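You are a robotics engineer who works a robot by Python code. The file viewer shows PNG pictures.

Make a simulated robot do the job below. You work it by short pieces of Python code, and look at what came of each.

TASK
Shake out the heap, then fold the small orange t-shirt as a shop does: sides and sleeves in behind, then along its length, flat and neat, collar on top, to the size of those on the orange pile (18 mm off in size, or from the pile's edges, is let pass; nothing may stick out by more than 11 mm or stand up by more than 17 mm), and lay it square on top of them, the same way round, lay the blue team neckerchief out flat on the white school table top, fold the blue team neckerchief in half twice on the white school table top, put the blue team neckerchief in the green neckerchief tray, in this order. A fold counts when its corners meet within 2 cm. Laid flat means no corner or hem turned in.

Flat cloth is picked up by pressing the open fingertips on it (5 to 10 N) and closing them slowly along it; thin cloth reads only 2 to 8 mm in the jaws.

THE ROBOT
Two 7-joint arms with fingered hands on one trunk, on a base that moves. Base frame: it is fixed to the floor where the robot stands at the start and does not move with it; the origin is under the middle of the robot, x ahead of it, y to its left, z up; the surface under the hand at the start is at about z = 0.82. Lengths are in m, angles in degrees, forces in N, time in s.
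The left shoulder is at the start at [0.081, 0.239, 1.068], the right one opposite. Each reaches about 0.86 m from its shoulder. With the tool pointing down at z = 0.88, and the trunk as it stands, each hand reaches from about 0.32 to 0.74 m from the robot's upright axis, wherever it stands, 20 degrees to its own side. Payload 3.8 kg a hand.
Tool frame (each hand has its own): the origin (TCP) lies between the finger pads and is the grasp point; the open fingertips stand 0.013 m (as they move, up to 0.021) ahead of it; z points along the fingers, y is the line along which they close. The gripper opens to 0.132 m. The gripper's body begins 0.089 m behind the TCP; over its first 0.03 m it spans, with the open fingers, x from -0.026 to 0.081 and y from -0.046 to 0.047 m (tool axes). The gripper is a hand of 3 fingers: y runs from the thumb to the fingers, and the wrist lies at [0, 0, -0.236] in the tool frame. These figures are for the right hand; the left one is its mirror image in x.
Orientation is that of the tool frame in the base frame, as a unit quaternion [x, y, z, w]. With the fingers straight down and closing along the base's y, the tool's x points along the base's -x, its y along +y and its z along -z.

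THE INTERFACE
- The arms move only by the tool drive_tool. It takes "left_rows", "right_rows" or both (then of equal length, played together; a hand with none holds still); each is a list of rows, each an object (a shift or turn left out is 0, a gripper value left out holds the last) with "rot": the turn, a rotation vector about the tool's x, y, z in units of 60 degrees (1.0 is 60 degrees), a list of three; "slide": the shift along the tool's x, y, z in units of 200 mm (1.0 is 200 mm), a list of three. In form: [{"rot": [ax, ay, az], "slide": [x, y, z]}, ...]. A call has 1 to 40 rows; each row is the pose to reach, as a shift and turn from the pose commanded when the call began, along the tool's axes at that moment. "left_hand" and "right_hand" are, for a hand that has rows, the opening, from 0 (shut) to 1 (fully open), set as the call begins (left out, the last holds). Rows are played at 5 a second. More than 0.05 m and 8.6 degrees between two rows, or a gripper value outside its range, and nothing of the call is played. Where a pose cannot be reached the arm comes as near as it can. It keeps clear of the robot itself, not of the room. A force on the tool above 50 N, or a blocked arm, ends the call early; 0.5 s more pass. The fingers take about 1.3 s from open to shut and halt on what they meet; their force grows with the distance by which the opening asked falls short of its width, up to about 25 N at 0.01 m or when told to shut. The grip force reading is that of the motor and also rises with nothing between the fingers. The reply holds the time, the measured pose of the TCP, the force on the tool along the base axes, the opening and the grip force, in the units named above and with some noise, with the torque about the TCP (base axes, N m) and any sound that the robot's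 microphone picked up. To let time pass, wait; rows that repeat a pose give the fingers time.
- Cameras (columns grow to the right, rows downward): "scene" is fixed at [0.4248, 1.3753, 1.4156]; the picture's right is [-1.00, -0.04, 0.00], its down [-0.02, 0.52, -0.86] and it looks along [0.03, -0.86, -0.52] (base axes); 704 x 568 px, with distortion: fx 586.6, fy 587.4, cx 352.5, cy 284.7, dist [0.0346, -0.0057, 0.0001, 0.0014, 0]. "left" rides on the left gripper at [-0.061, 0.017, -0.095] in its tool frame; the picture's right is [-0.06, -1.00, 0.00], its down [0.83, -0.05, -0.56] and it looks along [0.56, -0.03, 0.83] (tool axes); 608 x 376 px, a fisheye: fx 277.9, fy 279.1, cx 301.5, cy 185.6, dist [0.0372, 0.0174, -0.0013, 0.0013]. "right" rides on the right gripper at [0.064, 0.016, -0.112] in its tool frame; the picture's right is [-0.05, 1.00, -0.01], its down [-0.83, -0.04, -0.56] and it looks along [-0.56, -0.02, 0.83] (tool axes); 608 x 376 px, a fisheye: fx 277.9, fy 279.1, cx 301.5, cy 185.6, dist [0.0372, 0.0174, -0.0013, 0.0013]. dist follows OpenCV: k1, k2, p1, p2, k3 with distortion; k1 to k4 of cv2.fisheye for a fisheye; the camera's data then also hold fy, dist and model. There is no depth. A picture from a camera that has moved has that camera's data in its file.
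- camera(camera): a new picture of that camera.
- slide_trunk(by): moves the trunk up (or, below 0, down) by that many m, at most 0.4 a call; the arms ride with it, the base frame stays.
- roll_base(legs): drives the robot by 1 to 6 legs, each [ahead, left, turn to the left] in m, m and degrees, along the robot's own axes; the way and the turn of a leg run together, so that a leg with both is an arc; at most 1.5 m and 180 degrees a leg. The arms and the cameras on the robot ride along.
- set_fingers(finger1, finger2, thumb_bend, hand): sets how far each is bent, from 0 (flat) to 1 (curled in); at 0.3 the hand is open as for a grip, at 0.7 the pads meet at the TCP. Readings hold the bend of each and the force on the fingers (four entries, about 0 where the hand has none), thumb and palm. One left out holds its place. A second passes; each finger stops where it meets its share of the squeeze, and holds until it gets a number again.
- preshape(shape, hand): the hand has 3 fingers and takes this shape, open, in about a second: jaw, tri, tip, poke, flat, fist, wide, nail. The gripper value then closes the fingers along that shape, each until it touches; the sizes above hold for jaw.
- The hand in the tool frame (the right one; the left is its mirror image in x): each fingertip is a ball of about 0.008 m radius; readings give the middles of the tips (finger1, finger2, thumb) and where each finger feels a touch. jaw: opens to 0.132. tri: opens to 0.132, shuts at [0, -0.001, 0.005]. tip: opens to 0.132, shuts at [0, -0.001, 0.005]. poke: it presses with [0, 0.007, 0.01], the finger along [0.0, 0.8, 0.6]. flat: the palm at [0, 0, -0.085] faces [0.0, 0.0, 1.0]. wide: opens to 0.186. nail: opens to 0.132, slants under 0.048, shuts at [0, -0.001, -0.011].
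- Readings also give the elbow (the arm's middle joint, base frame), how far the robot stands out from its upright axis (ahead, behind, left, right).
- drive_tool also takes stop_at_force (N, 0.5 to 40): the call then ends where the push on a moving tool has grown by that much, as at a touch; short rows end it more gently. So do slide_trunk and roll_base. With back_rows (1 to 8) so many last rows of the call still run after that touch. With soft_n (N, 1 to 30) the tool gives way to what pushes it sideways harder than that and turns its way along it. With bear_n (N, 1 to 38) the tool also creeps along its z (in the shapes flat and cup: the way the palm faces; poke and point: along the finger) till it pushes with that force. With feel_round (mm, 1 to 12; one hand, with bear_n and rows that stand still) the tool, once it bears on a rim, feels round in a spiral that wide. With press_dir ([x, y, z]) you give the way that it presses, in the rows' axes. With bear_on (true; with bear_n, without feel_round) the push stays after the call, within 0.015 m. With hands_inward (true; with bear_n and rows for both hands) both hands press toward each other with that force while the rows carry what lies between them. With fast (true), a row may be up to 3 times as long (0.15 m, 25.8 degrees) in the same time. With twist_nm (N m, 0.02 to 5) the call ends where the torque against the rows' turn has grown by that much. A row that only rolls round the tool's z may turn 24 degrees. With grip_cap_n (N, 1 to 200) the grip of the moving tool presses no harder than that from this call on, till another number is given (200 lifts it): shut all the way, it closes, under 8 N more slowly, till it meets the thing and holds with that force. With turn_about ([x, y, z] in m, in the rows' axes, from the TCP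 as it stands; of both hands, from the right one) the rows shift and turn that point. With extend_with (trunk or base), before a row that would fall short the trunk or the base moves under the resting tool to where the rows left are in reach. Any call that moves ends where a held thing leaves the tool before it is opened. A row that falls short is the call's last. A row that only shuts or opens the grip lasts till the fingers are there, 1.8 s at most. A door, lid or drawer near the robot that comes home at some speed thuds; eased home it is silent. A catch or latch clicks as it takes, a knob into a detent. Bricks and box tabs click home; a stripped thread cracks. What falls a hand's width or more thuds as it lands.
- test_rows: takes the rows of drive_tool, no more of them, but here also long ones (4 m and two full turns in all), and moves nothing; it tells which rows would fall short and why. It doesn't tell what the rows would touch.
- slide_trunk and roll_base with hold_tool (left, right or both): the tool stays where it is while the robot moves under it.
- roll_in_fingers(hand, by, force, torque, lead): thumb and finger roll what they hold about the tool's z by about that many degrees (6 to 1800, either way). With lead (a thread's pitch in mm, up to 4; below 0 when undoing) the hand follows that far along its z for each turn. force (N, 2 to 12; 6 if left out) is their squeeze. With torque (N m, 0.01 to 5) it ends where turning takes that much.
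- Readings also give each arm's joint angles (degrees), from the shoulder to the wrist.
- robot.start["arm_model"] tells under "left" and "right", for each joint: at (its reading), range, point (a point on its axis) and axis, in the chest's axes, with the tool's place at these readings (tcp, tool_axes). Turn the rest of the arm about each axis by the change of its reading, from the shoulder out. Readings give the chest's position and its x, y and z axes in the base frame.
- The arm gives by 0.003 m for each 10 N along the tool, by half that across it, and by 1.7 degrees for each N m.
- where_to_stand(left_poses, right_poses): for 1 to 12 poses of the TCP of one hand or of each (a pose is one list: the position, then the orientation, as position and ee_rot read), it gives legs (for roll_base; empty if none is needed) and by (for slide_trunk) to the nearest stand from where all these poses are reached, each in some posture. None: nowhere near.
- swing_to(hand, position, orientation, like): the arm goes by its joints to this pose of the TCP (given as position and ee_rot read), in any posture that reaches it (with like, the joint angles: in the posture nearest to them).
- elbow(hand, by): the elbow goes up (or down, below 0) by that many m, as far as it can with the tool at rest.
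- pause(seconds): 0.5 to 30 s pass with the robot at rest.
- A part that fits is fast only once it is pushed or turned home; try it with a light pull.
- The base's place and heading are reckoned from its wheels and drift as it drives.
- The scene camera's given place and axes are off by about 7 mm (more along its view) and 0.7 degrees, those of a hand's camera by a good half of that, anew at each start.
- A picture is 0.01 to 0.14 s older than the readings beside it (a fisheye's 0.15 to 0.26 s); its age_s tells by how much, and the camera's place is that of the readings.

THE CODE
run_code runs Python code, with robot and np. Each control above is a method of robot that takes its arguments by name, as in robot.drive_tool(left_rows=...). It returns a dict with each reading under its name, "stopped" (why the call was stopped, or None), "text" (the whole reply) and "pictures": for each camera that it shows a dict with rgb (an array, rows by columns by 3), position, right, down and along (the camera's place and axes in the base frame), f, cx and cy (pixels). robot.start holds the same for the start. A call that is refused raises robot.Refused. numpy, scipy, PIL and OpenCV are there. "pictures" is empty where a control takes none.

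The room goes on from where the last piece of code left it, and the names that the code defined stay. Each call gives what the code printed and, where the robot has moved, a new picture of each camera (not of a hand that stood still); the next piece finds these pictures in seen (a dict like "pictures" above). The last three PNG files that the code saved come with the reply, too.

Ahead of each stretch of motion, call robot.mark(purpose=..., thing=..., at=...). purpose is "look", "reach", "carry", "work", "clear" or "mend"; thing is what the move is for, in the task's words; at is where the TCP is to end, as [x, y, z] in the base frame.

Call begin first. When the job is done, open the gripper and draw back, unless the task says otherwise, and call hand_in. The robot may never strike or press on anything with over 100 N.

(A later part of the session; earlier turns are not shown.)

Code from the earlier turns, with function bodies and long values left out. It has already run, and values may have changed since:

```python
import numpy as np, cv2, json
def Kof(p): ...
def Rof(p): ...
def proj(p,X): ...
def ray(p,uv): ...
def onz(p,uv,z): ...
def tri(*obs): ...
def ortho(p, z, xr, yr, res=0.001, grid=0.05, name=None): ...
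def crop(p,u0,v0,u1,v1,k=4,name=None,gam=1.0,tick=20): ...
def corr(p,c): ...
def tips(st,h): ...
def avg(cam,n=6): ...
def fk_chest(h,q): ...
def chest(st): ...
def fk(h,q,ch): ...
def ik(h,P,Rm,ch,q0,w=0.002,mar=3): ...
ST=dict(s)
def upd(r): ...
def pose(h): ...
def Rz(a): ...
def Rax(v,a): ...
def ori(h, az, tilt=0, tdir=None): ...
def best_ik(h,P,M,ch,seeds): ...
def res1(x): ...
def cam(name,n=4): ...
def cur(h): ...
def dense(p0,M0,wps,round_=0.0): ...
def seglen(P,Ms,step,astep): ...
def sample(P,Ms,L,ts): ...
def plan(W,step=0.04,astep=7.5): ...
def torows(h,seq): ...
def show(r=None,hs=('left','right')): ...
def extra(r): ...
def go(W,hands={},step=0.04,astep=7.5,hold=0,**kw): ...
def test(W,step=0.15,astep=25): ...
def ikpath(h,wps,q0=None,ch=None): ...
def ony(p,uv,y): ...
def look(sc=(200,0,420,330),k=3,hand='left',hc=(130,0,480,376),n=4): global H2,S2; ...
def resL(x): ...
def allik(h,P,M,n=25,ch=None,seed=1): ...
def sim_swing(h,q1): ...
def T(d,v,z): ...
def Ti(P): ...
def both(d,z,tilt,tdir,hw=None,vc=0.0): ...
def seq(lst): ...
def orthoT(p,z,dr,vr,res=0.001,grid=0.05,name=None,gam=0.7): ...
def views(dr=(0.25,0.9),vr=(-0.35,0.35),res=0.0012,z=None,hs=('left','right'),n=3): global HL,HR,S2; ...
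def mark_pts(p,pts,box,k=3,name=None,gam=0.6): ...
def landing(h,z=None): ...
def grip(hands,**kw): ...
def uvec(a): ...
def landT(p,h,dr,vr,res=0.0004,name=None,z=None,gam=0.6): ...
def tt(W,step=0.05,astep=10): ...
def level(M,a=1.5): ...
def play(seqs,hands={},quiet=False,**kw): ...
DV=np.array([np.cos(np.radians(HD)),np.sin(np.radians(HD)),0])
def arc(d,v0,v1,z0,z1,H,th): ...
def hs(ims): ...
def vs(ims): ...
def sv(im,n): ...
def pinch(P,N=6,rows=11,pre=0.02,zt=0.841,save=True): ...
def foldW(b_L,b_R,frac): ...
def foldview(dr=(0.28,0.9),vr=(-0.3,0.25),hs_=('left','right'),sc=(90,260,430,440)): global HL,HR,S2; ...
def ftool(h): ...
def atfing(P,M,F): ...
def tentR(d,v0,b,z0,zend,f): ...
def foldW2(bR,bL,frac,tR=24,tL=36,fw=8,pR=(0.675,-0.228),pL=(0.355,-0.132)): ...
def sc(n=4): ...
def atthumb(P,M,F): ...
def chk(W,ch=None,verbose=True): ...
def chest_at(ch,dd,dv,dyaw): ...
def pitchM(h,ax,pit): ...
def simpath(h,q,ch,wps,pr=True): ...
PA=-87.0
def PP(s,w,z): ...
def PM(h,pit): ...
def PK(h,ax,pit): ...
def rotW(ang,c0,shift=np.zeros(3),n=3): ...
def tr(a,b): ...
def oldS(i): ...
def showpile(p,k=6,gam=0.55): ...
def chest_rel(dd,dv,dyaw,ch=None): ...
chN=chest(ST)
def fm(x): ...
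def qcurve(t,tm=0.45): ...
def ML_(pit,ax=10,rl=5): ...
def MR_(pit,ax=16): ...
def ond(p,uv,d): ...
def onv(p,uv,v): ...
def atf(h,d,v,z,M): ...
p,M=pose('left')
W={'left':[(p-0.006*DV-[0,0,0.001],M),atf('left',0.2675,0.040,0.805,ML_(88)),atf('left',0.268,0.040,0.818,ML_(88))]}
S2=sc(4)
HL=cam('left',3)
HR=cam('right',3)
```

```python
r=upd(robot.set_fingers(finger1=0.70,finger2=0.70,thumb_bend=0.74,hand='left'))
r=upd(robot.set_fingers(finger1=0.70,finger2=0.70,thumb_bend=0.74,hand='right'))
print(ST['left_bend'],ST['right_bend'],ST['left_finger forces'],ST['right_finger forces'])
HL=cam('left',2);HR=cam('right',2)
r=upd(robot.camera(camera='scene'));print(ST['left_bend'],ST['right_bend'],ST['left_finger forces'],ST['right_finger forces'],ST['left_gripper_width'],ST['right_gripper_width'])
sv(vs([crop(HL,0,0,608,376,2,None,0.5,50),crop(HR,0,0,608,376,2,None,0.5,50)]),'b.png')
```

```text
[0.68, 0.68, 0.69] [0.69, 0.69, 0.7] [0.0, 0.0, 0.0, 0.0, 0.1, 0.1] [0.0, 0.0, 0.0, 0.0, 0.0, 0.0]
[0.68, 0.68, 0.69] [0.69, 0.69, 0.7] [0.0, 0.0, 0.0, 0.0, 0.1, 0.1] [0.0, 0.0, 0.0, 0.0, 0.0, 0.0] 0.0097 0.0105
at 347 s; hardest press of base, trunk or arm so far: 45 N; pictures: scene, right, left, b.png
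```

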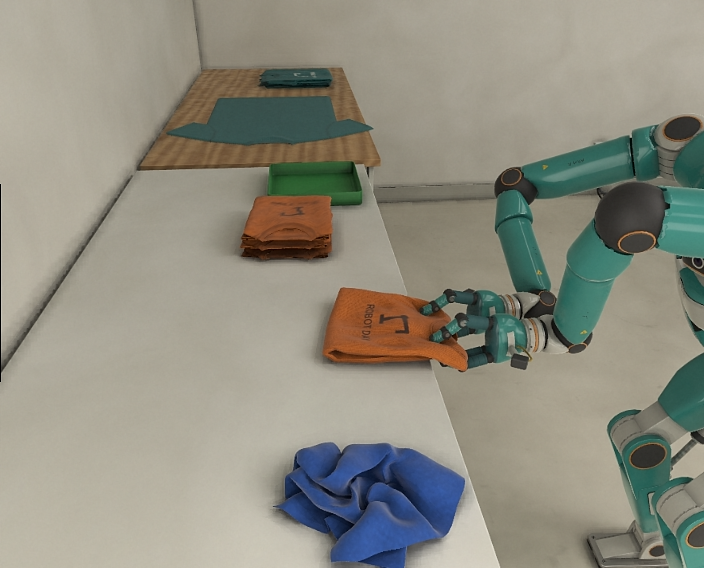

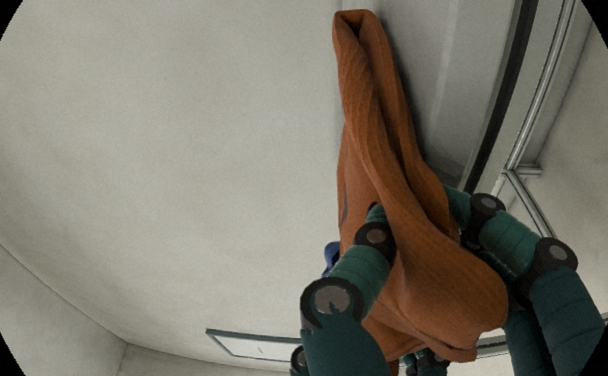

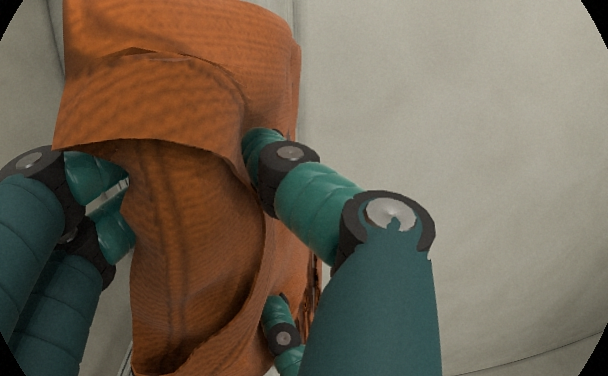

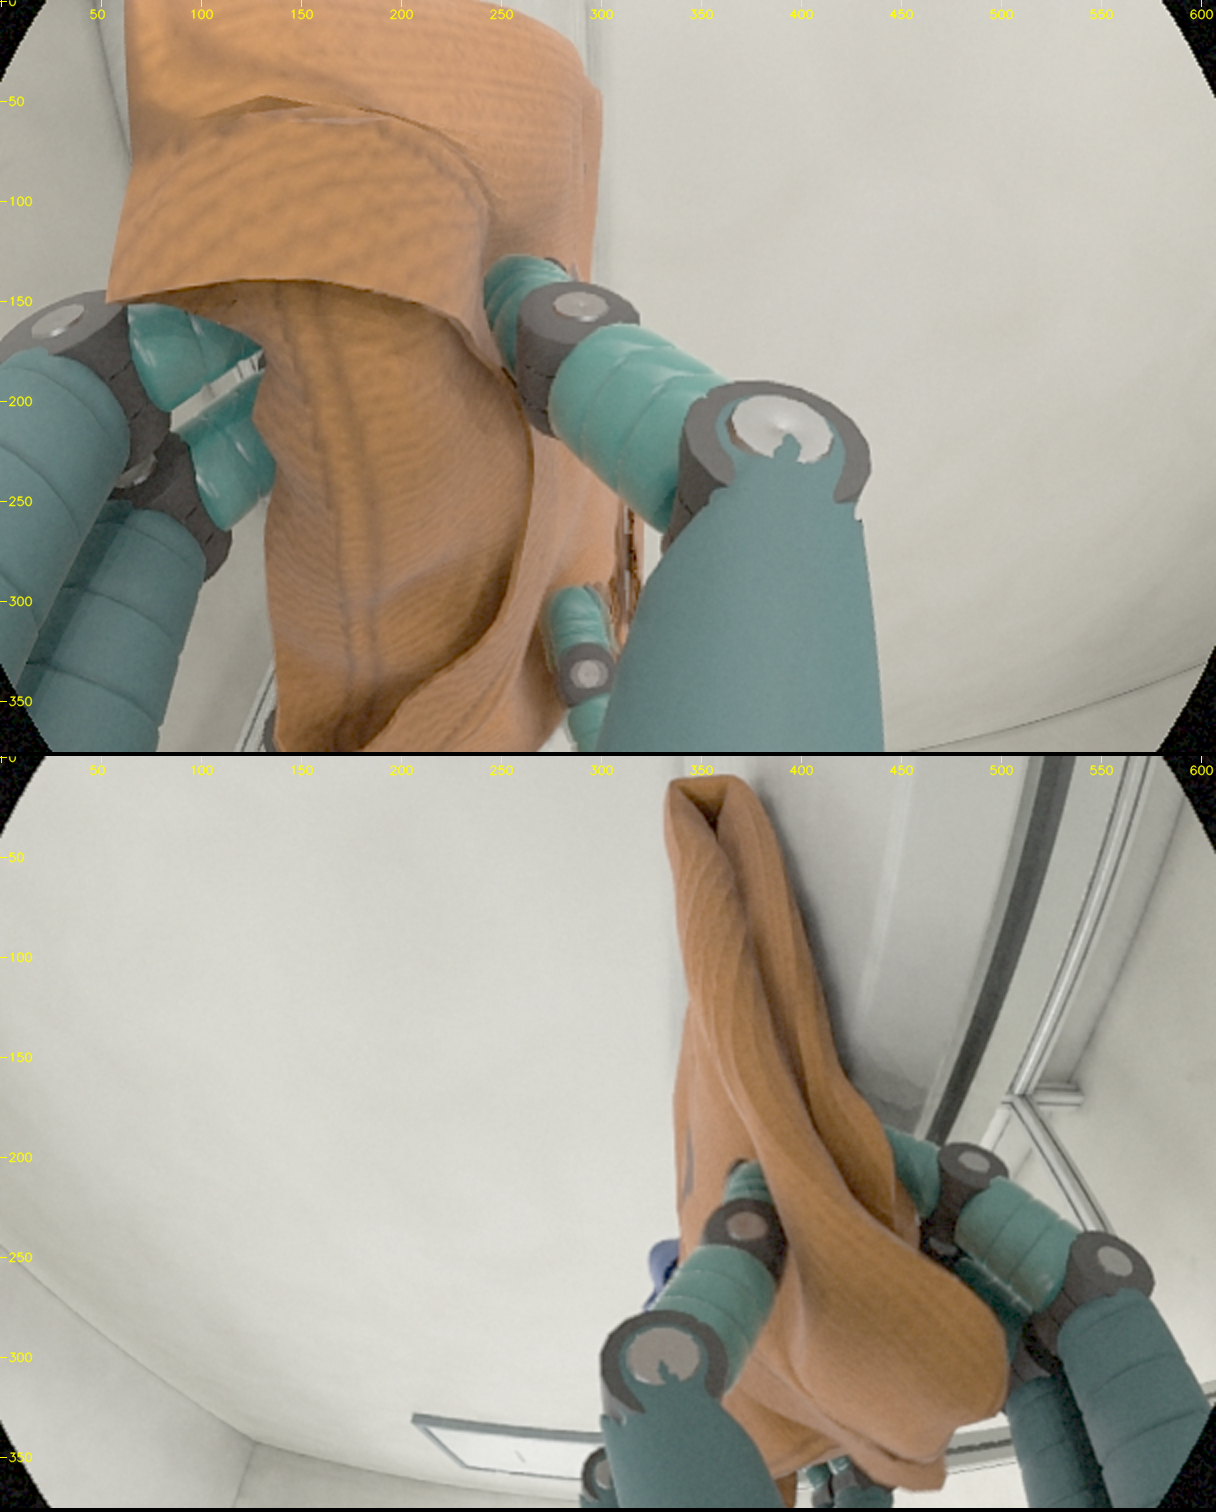

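```python
r=grip({'left':0,'right':0},grip_cap_n=20)
print(ST['left_finger forces'],ST['right_finger forces'])
pL,pR=Ti(pose('left')[0]),Ti(pose('right')[0]);print(pL,pR)
W={'left':[(T(0.264,pL[1],0.85),ML_(86)),(T(0.272,pL[1],0.90),ML_(72))],'right':[(T(0.265,pR[1],0.848),MR_(88)),(T(0.273,pR[1],0.90),MR_(72))]}
print(tt(W))
robot.mark(purpose='carry',thing='small orange t-shirt',at=[float(x) for x in PP(0.19,0.05,0.90)])
r=go(W,step=0.015,astep=5)
S2=sc(4);HL=cam('left',3);HR=cam('right',3)
sv(vs([crop(HL,0,0,608,376,2,None,0.5,50),crop(HR,0,0,608,376,2,None,0.5,50)]),'b.png');crop(S2,300,240,520,390,5,'c.png',0.6,10)
```

```text
> left joints allow a turn about the tool's z of: [330.0, -20.0]
  > right joints allow a turn about the tool's z of: [330.0, -150.0]
  > hardest press of base, trunk or arm so far: 45 N
  > stops so far: 1
left [0.3097 0.5628 0.8301] z [ 0.99  0.17 -0.02] y [-0.04  0.08 -1.  ] w 0.0027 gf 20.0 F [0.1, -0.3, -0.1] q [127.7, 16.9, -139.2, 103.2, -163.3, 99.1, 152.1]
right [0.3234 0.4608 0.8254] z [0.96 0.28 0.07] y [ 0.07  0.03 -1.  ] w 0.0013 gf 19.8 F [0.7, 0.5, 2.2] q [88.4, 44.1, -96.9, 105.6, -37.1, -85.0, -62.6]
[0.1, 0.0, 0.0, 0.0, 0.1, 0.0] [0.1, 0.0, 0.0, 0.0, 0.0, 0.1]
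[0.2636 0.0388 0.8301] [ 0.2648 -0.0641  0.8254]
['every row is in reach']
  > left joints allow a turn about the tool's z of: [330.0, -60.0]
  > right joints allow a turn about the tool's z of: [280.0, -150.0]
  > hardest press of base, trunk or arm so far: 45 N
  > stops so far: 1
left [0.3181 0.5639 0.8992] z [ 0.94  0.17 -0.31] y [-0.31  0.01 -0.95] w 0.0023 gf 19.5 F [0.7, -0.8, -0.5] q [142.4, 30.9, -130.5, 113.4, -150.9, 79.3, 140.7]
right [0.3319 0.4619 0.8994] z [ 0.91  0.26 -0.31] y [-0.3  -0.09 -0.95] w 0.0015 gf 20.1 F [0.2, 1.9, -0.2] q [102.6, 54.1, -85.9, 119.9, 4.6, -78.1, -79.6]
at 353 s; hardest press of base, trunk or arm so far: 45 N; pictures: scene, right, left, b.png, c.png
```

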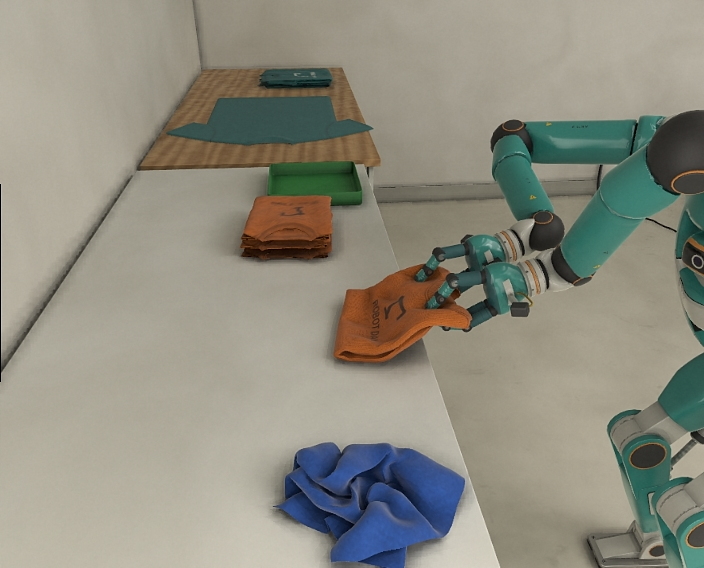

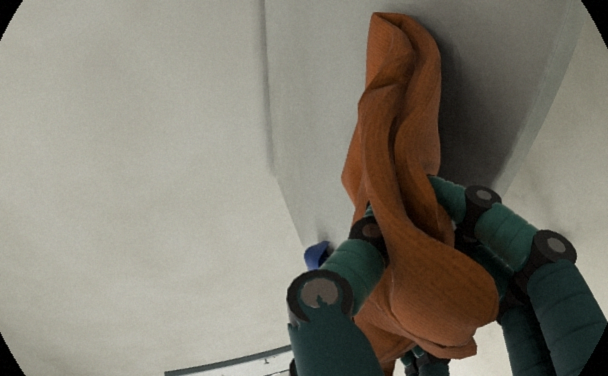

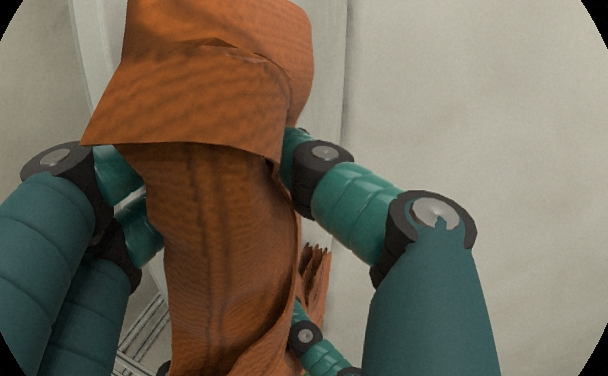

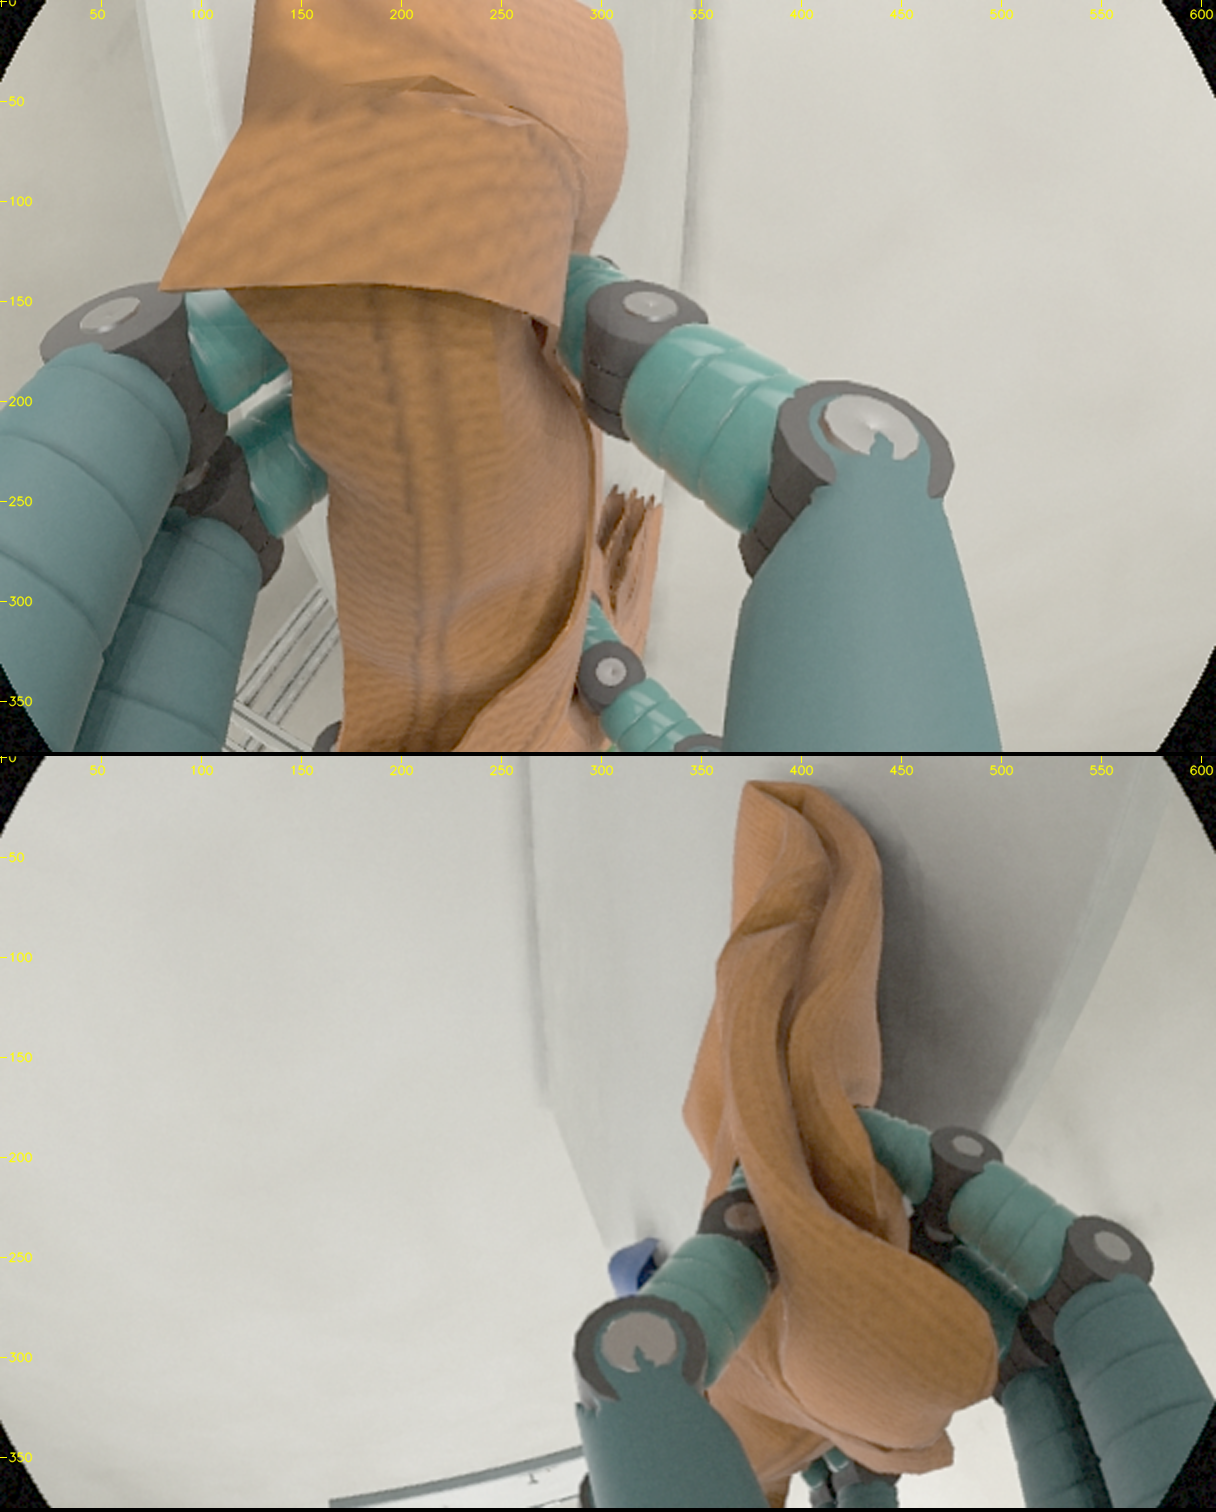

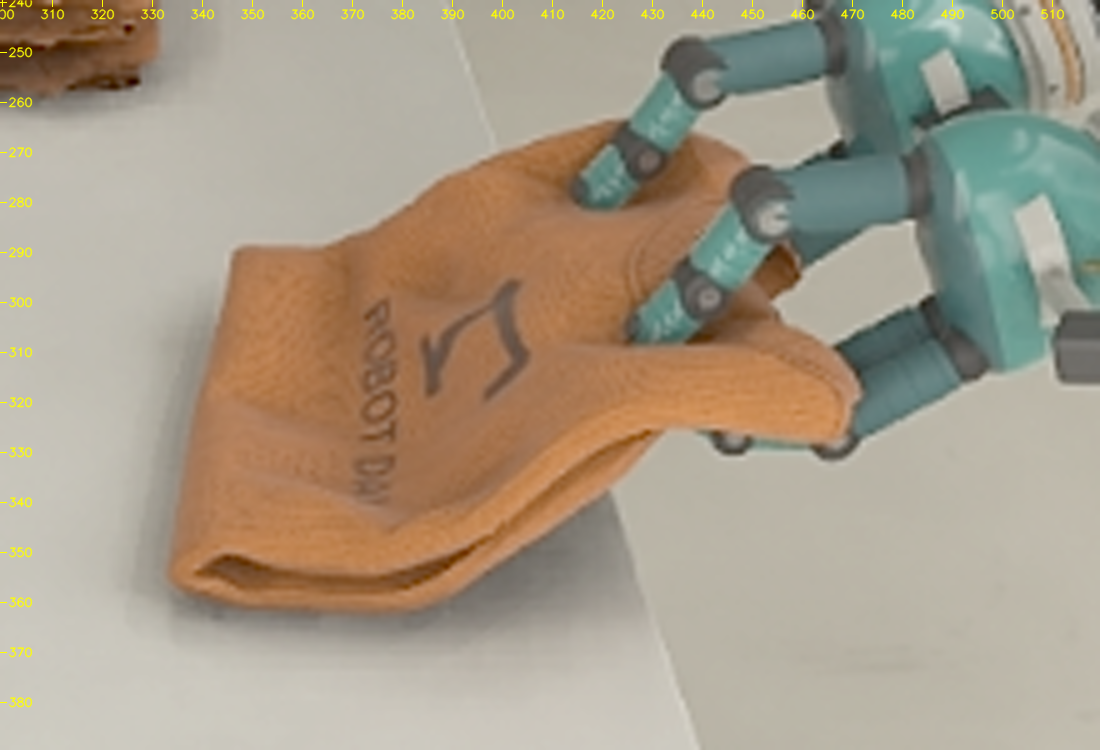

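```python
vL,vR=pL[1],pR[1];SEP=vL-vR
W={'left':[(T(0.30,vL,0.98),PK('left',9,55)),(T(0.335,vL,1.10),PK('left',8,38))],'right':[(T(0.30,vR,0.98),PK('right',15,55)),(T(0.335,vR,1.10),PK('right',14,38))]}
chk(W)
QG={h:simpath(h,np.array(ST[h+'_joint angles'],float),chN,[pose(h)]+W[h],pr=False)[0] for h in W}
for dd in (0.34,0.39,0.44):
  for dv in (0.0,-0.07,-0.14):
    for dy in (-10,-20,-30):
        c=chest_rel(dd,dv,dy);out=[]
        for h in ('left','right'):
            s=SEP/2 if h=='left' else -SEP/2;ax=PA+(-3 if h=='left' else 3)
            p0,M0,_=fk(h,QG[h],c)
            wps=[(p0,M0),(PP(0.03,s,1.10),PK(h,ax,35)),(PP(0.05,s,1.06),PK(h,ax,38)),(PP(0.15,s,0.99),PK(h,ax,50)),(PP(0.19,s,0.90),PK(h,ax,62)),(PP(0.28,s,0.905),PK(h,ax,60))]
            q,w,zm,em=simpath(h,QG[h],c,wps,pr=False);out+=[round(w),float(round(zm,2)),float(round(em,1)),round(q[3]),round(q[5])]
        print(dd,dv,dy,out)
```

```text
left ok margins [14. 60. 19. 32. 22. 47. 40.] q4max 112 |q6|min 54 elbow zmin 1.245 err 0.0 end [ 154.   43. -109.   73.  -80.   65.   61.]
right ok margins [39. 71. 65. 26. 89. 31. 44.] q4max 118 |q6|min 74 elbow zmin 1.084 err 0.0 end [ 131.   48.  -69.   76.   75.  -84. -128.]
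0.34 0.0 -10 [3, 1.04, 74.1, 5, 76, 3, 1.18, 0.0, 90, -112]
0.34 0.0 -20 [9, 1.05, 52.8, 79, 33, 3, 1.16, 0.0, 76, -112]
0.34 0.0 -30 [9, 1.05, 32.8, 92, 29, 3, 1.13, 0.0, 61, -112]
0.34 -0.07 -10 [9, 1.05, 45.6, 75, 39, 3, 1.18, 0.0, 80, -112]
0.34 -0.07 -20 [9, 1.05, 27.0, 88, 35, 3, 1.16, 0.0, 65, -112]
0.34 -0.07 -30 [3, 1.05, 74.2, 5, 101, 3, 1.12, 0.0, 47, -112]
0.34 -0.14 -10 [9, 1.04, 22.8, 83, 43, 3, 1.17, 0.0, 65, -112]
0.34 -0.14 -20 [3, 1.05, 67.1, 5, 103, 3, 1.13, 0.0, 47, -112]
0.34 -0.14 -30 [17, 1.06, 0.0, 104, 34, 3, 1.1, 8.7, 37, -112]
0.39 0.0 -10 [9, 1.05, 58.8, 79, 29, 3, 1.19, 0.0, 102, -112]
0.39 0.0 -20 [9, 1.06, 39.2, 92, 24, 3, 1.18, 0.0, 91, -112]
0.39 0.0 -30 [9, 1.08, 20.6, 103, 20, 3, 1.16, 0.0, 79, -112]
0.39 -0.07 -10 [9, 1.06, 31.3, 90, 31, 3, 1.19, 0.0, 92, -112]
0.39 -0.07 -20 [3, 1.05, 77.0, 5, 99, 3, 1.18, 0.0, 80, -112]
0.39 -0.07 -30 [17, 1.07, 0.0, 111, 24, 3, 1.16, 0.0, 68, -112]
0.39 -0.14 -10 [3, 1.05, 70.2, 5, 101, 3, 1.18, 0.0, 79, -112]
0.39 -0.14 -20 [17, 1.05, 0.0, 107, 33, 3, 1.17, 0.0, 66, -112]
0.39 -0.14 -30 [17, 1.08, 0.0, 116, 26, 3, 1.14, 0.0, 51, -112]
0.44 0.0 -10 [9, 1.07, 45.6, 92, 20, 3, 1.2, 17.4, 112, -110]
0.44 0.0 -20 [9, 1.09, 27.5, 103, 14, 3, 1.19, 0.0, 103, -112]
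0.44 0.0 -30 [3, 1.05, 99.1, 5, 99, 3, 1.18, 0.0, 92, -112]
0.44 -0.07 -10 [9, 1.07, 18.6, 102, 23, 3, 1.2, 16.5, 103, -109]
0.44 -0.07 -20 [9, 1.08, 2.3, 112, 21, 3, 1.19, 0.0, 93, -112]
0.44 -0.07 -30 [17, 1.1, 0.0, 122, 15, 3, 1.18, 0.0, 82, -112]
0.44 -0.14 -10 [16, 1.04, 0.0, 109, 32, 3, 1.2, 9.0, 90, -111]
0.44 -0.14 -20 [16, 1.07, 0.0, 118, 25, 3, 1.19, 0.0, 80, -112]
0.44 -0.14 -30 [16, 1.1, 0.0, 127, 18, 3, 1.17, 0.0, 69, -112]
at 353 s; hardest press of base, trunk or arm so far: 45 N; pictures: scene
```

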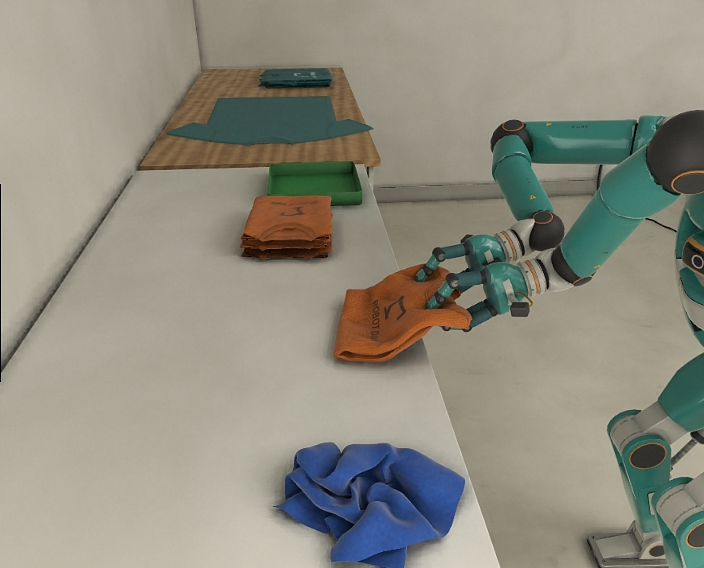

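```python
W={'left':[(T(0.295,vL,0.98),PK('left',9,55)),(T(0.315,vL,1.06),PK('left',8,42)),(T(0.315,vL,1.125),PK('left',8,38))],'right':[(T(0.295,vR,0.98),PK('right',15,55)),(T(0.315,vR,1.06),PK('right',14,42)),(T(0.315,vR,1.125),PK('right',14,38))]}
if chk(W): r=go(W,step=0.022,astep=5)
S2=sc(4);HL=cam('left',3);HR=cam('right',3)
sv(vs([crop(HL,0,0,608,376,2,None,0.5,50),crop(HR,0,0,608,376,2,None,0.5,50)]),'b.png');crop(S2,320,100,520,330,5,'c.png',0.6,10)
```

```text
left ok margins [13. 60. 20. 32. 24. 47. 41.] q4max 112 |q6|min 54 elbow zmin 1.249 err 0.0 end [ 157.   45. -109.   75.  -79.   68.   61.]
right ok margins [37. 72. 66. 26. 87. 28. 45.] q4max 118 |q6|min 74 elbow zmin 1.088 err 0.0 end [ 133.   49.  -68.   79.   77.  -87. -127.]
  > left joints allow a turn about the tool's z of: [230.0, -110.0]
  > right joints allow a turn about the tool's z of: [320.0, -40.0]
  > hardest press of base, trunk or arm so far: 45 N
  > stops so far: 1
left [0.3589 0.5683 1.1255] z [ 0.61  0.09 -0.79] y [-0.78 -0.11 -0.62] w 0.0021 gf 20.0 F [0.6, -1.1, -0.6] q [156.5, 45.0, -107.4, 75.6, -80.3, 68.6, 61.7]
right [0.373  0.4678 1.1252] z [ 0.6   0.15 -0.79] y [-0.77 -0.19 -0.61] w 0.0015 gf 19.7 F [1.0, 3.2, 0.4] q [134.9, 49.6, -70.8, 78.6, 78.8, -85.3, -126.7]
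at 356 s; hardest press of base, trunk or arm so far: 45 N; pictures: scene, right, left, b.png, c.png
```

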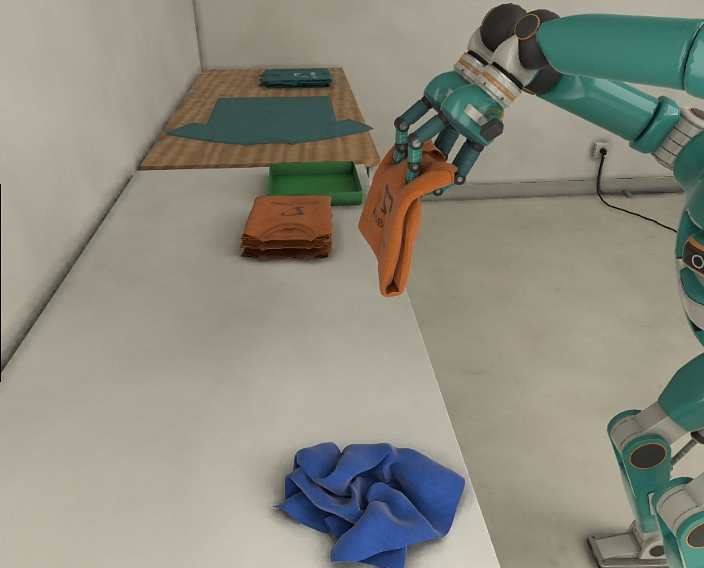

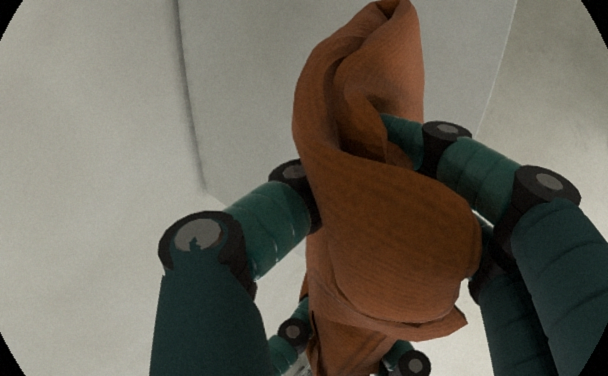

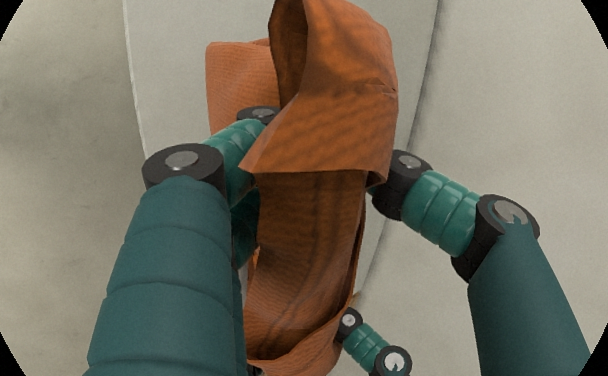

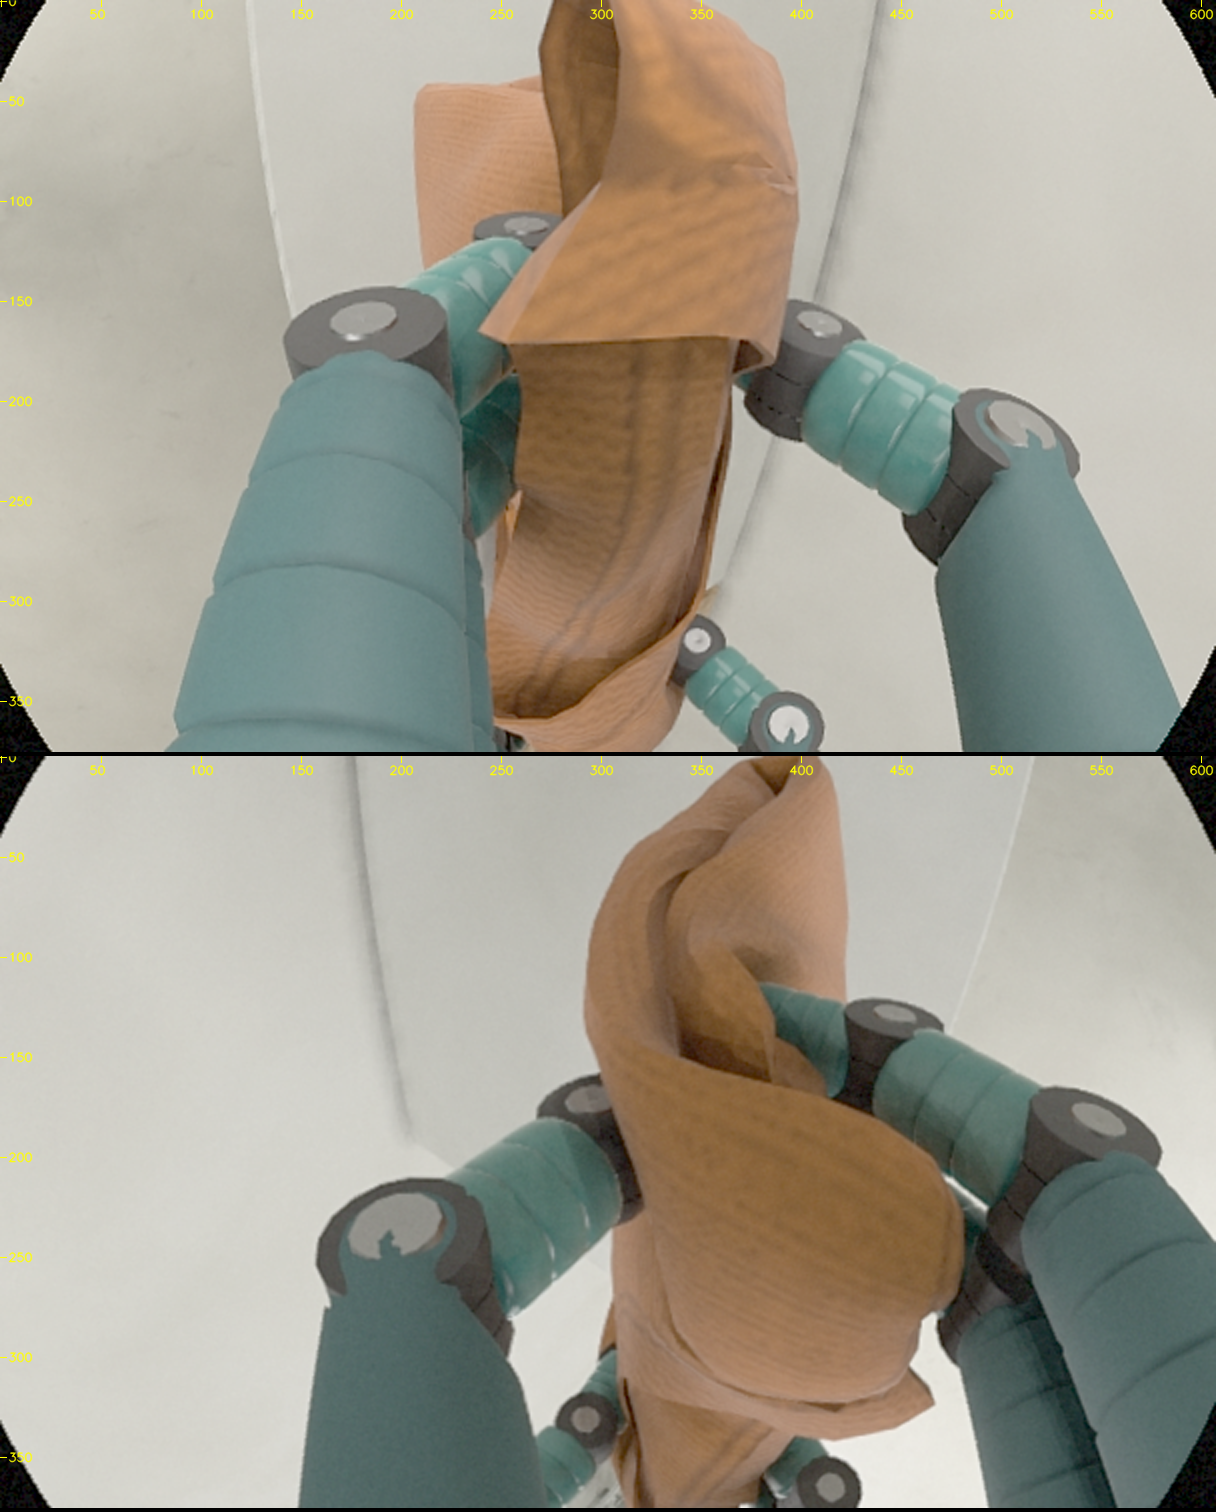

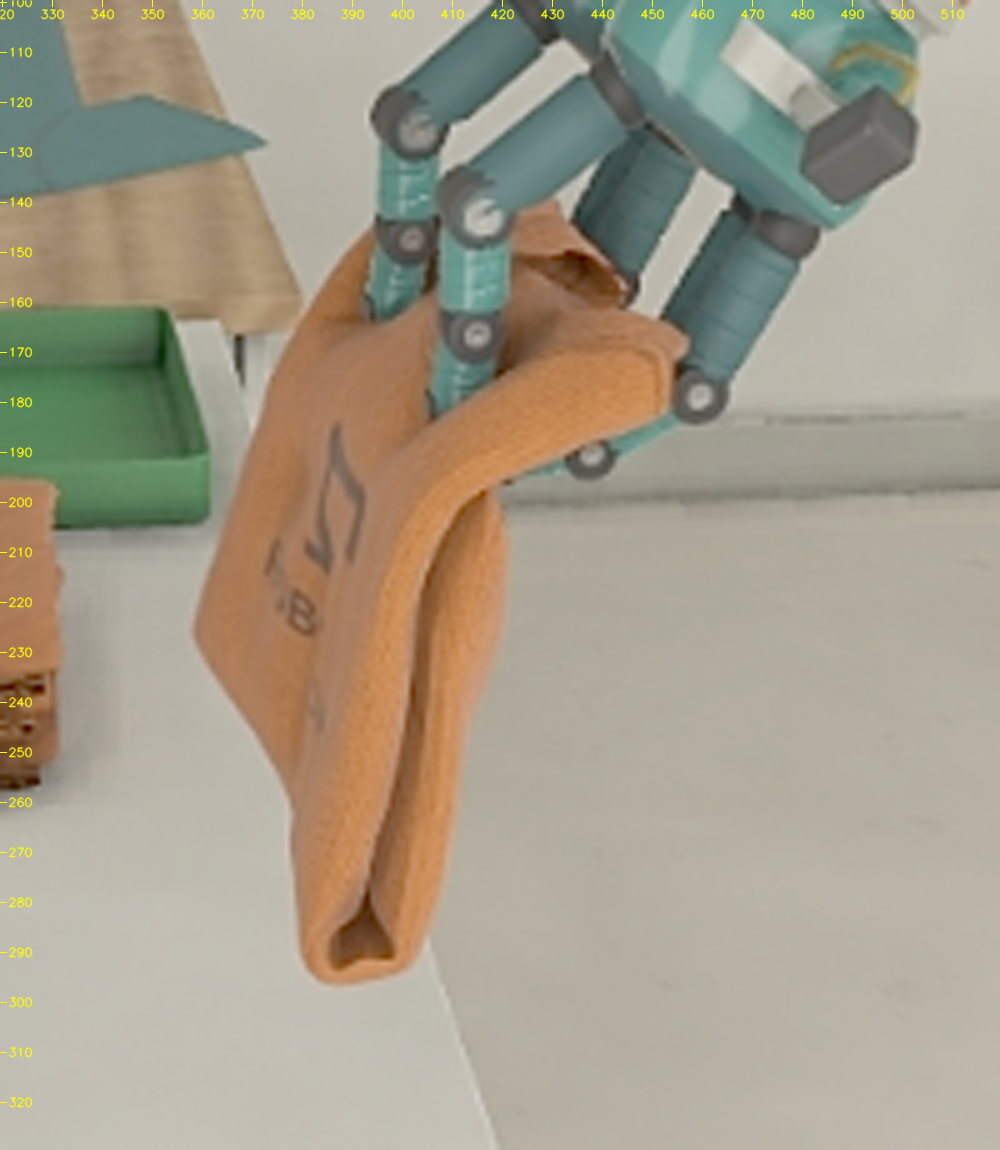

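```python
robot.mark(purpose='carry',thing='small orange t-shirt',at=[float(x) for x in PP(0.19,0.05,0.90)])
r=upd(robot.roll_base(legs=[[0.412,-0.063,-22]]));print(r['stopped'],ST['robot x, y, heading'],Ti(np.array([*ST['robot x, y, heading'][:2],0])))
for h in ('left','right'): print(h,pose(h)[0].round(3),ST[h+'_gripper_width'],ST[h+'_ft_force'])
```

```text
None [0.1108, 0.3587, -13.6] [ 0.0413 -0.1396  0.    ]
left [0.77  0.245 1.126] 0.0021 [-0.1, -1.8, -0.5]
right [0.747 0.146 1.126] 0.0015 [2.4, 3.4, 0.6]
at 359 s; hardest press of base, trunk or arm so far: 45 N; pictures: scene, right, left
```

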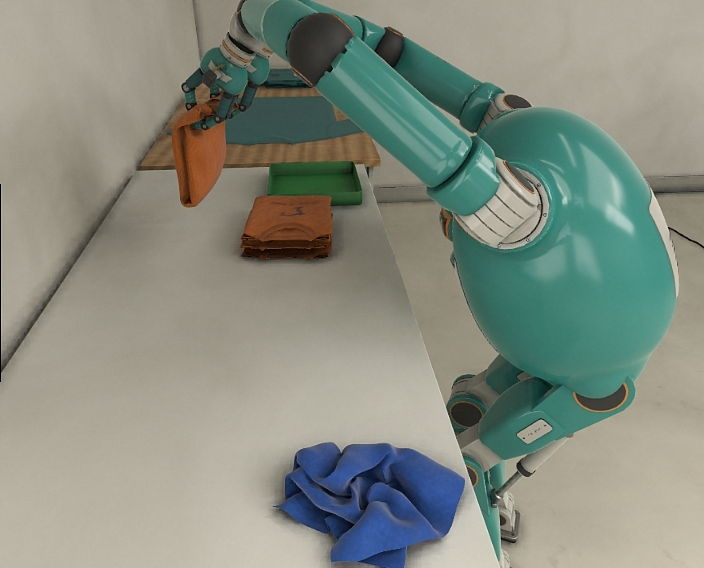

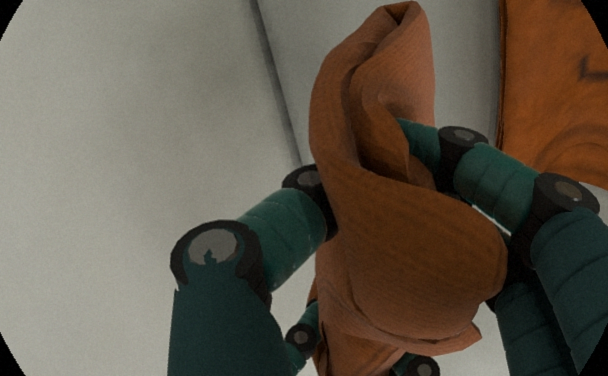

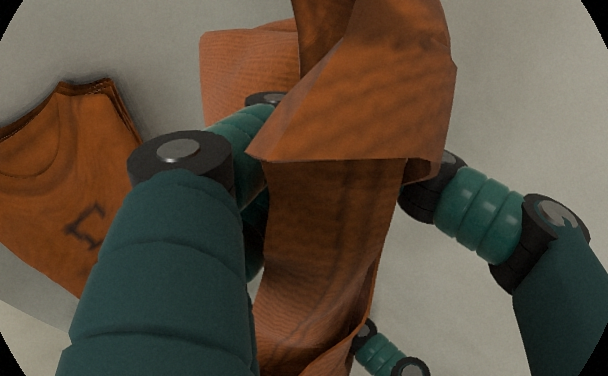

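```python
S2=sc(4);HL=cam('left',4);HR=cam('right',4)
def gm(p,g=0.6): return dict(p,rgb=(255*(p['rgb']/255.)**g).astype(np.uint8))
a=ortho(gm(HL),0.879,(0.47,0.75),(-0.03,0.30),0.0005,0.02,None);b=ortho(gm(HR),0.879,(0.47,0.75),(-0.03,0.30),0.0005,0.02,None);c=ortho(gm(S2),0.879,(0.47,0.75),(-0.03,0.30),0.0005,0.02,None)
sv(vs([hs([a,b]),c]),'a.png')
sv(hs([crop(HL,0,60,160,310,4,None,0.6,20),crop(HR,480,0,608,220,4,None,0.6,20)]),'b.png')
crop(S2,160,40,290,220,6,'c.png',0.6,10)
for h in ('left','right'): print(h,[np.round(proj(S2,np.array(t)),1) for t in tips(ST,h)])
```

```text
left [array([[192.7, 126.9]]), array([[198.4, 123.9]]), array([[188.5, 118. ]])]
right [array([[220.5, 111.6]]), array([[217.5, 114.9]]), array([[211.2, 105.6]])]
at 360 s; hardest press of base, trunk or arm so far: 45 N; pictures: a.png, b.png, c.png
```

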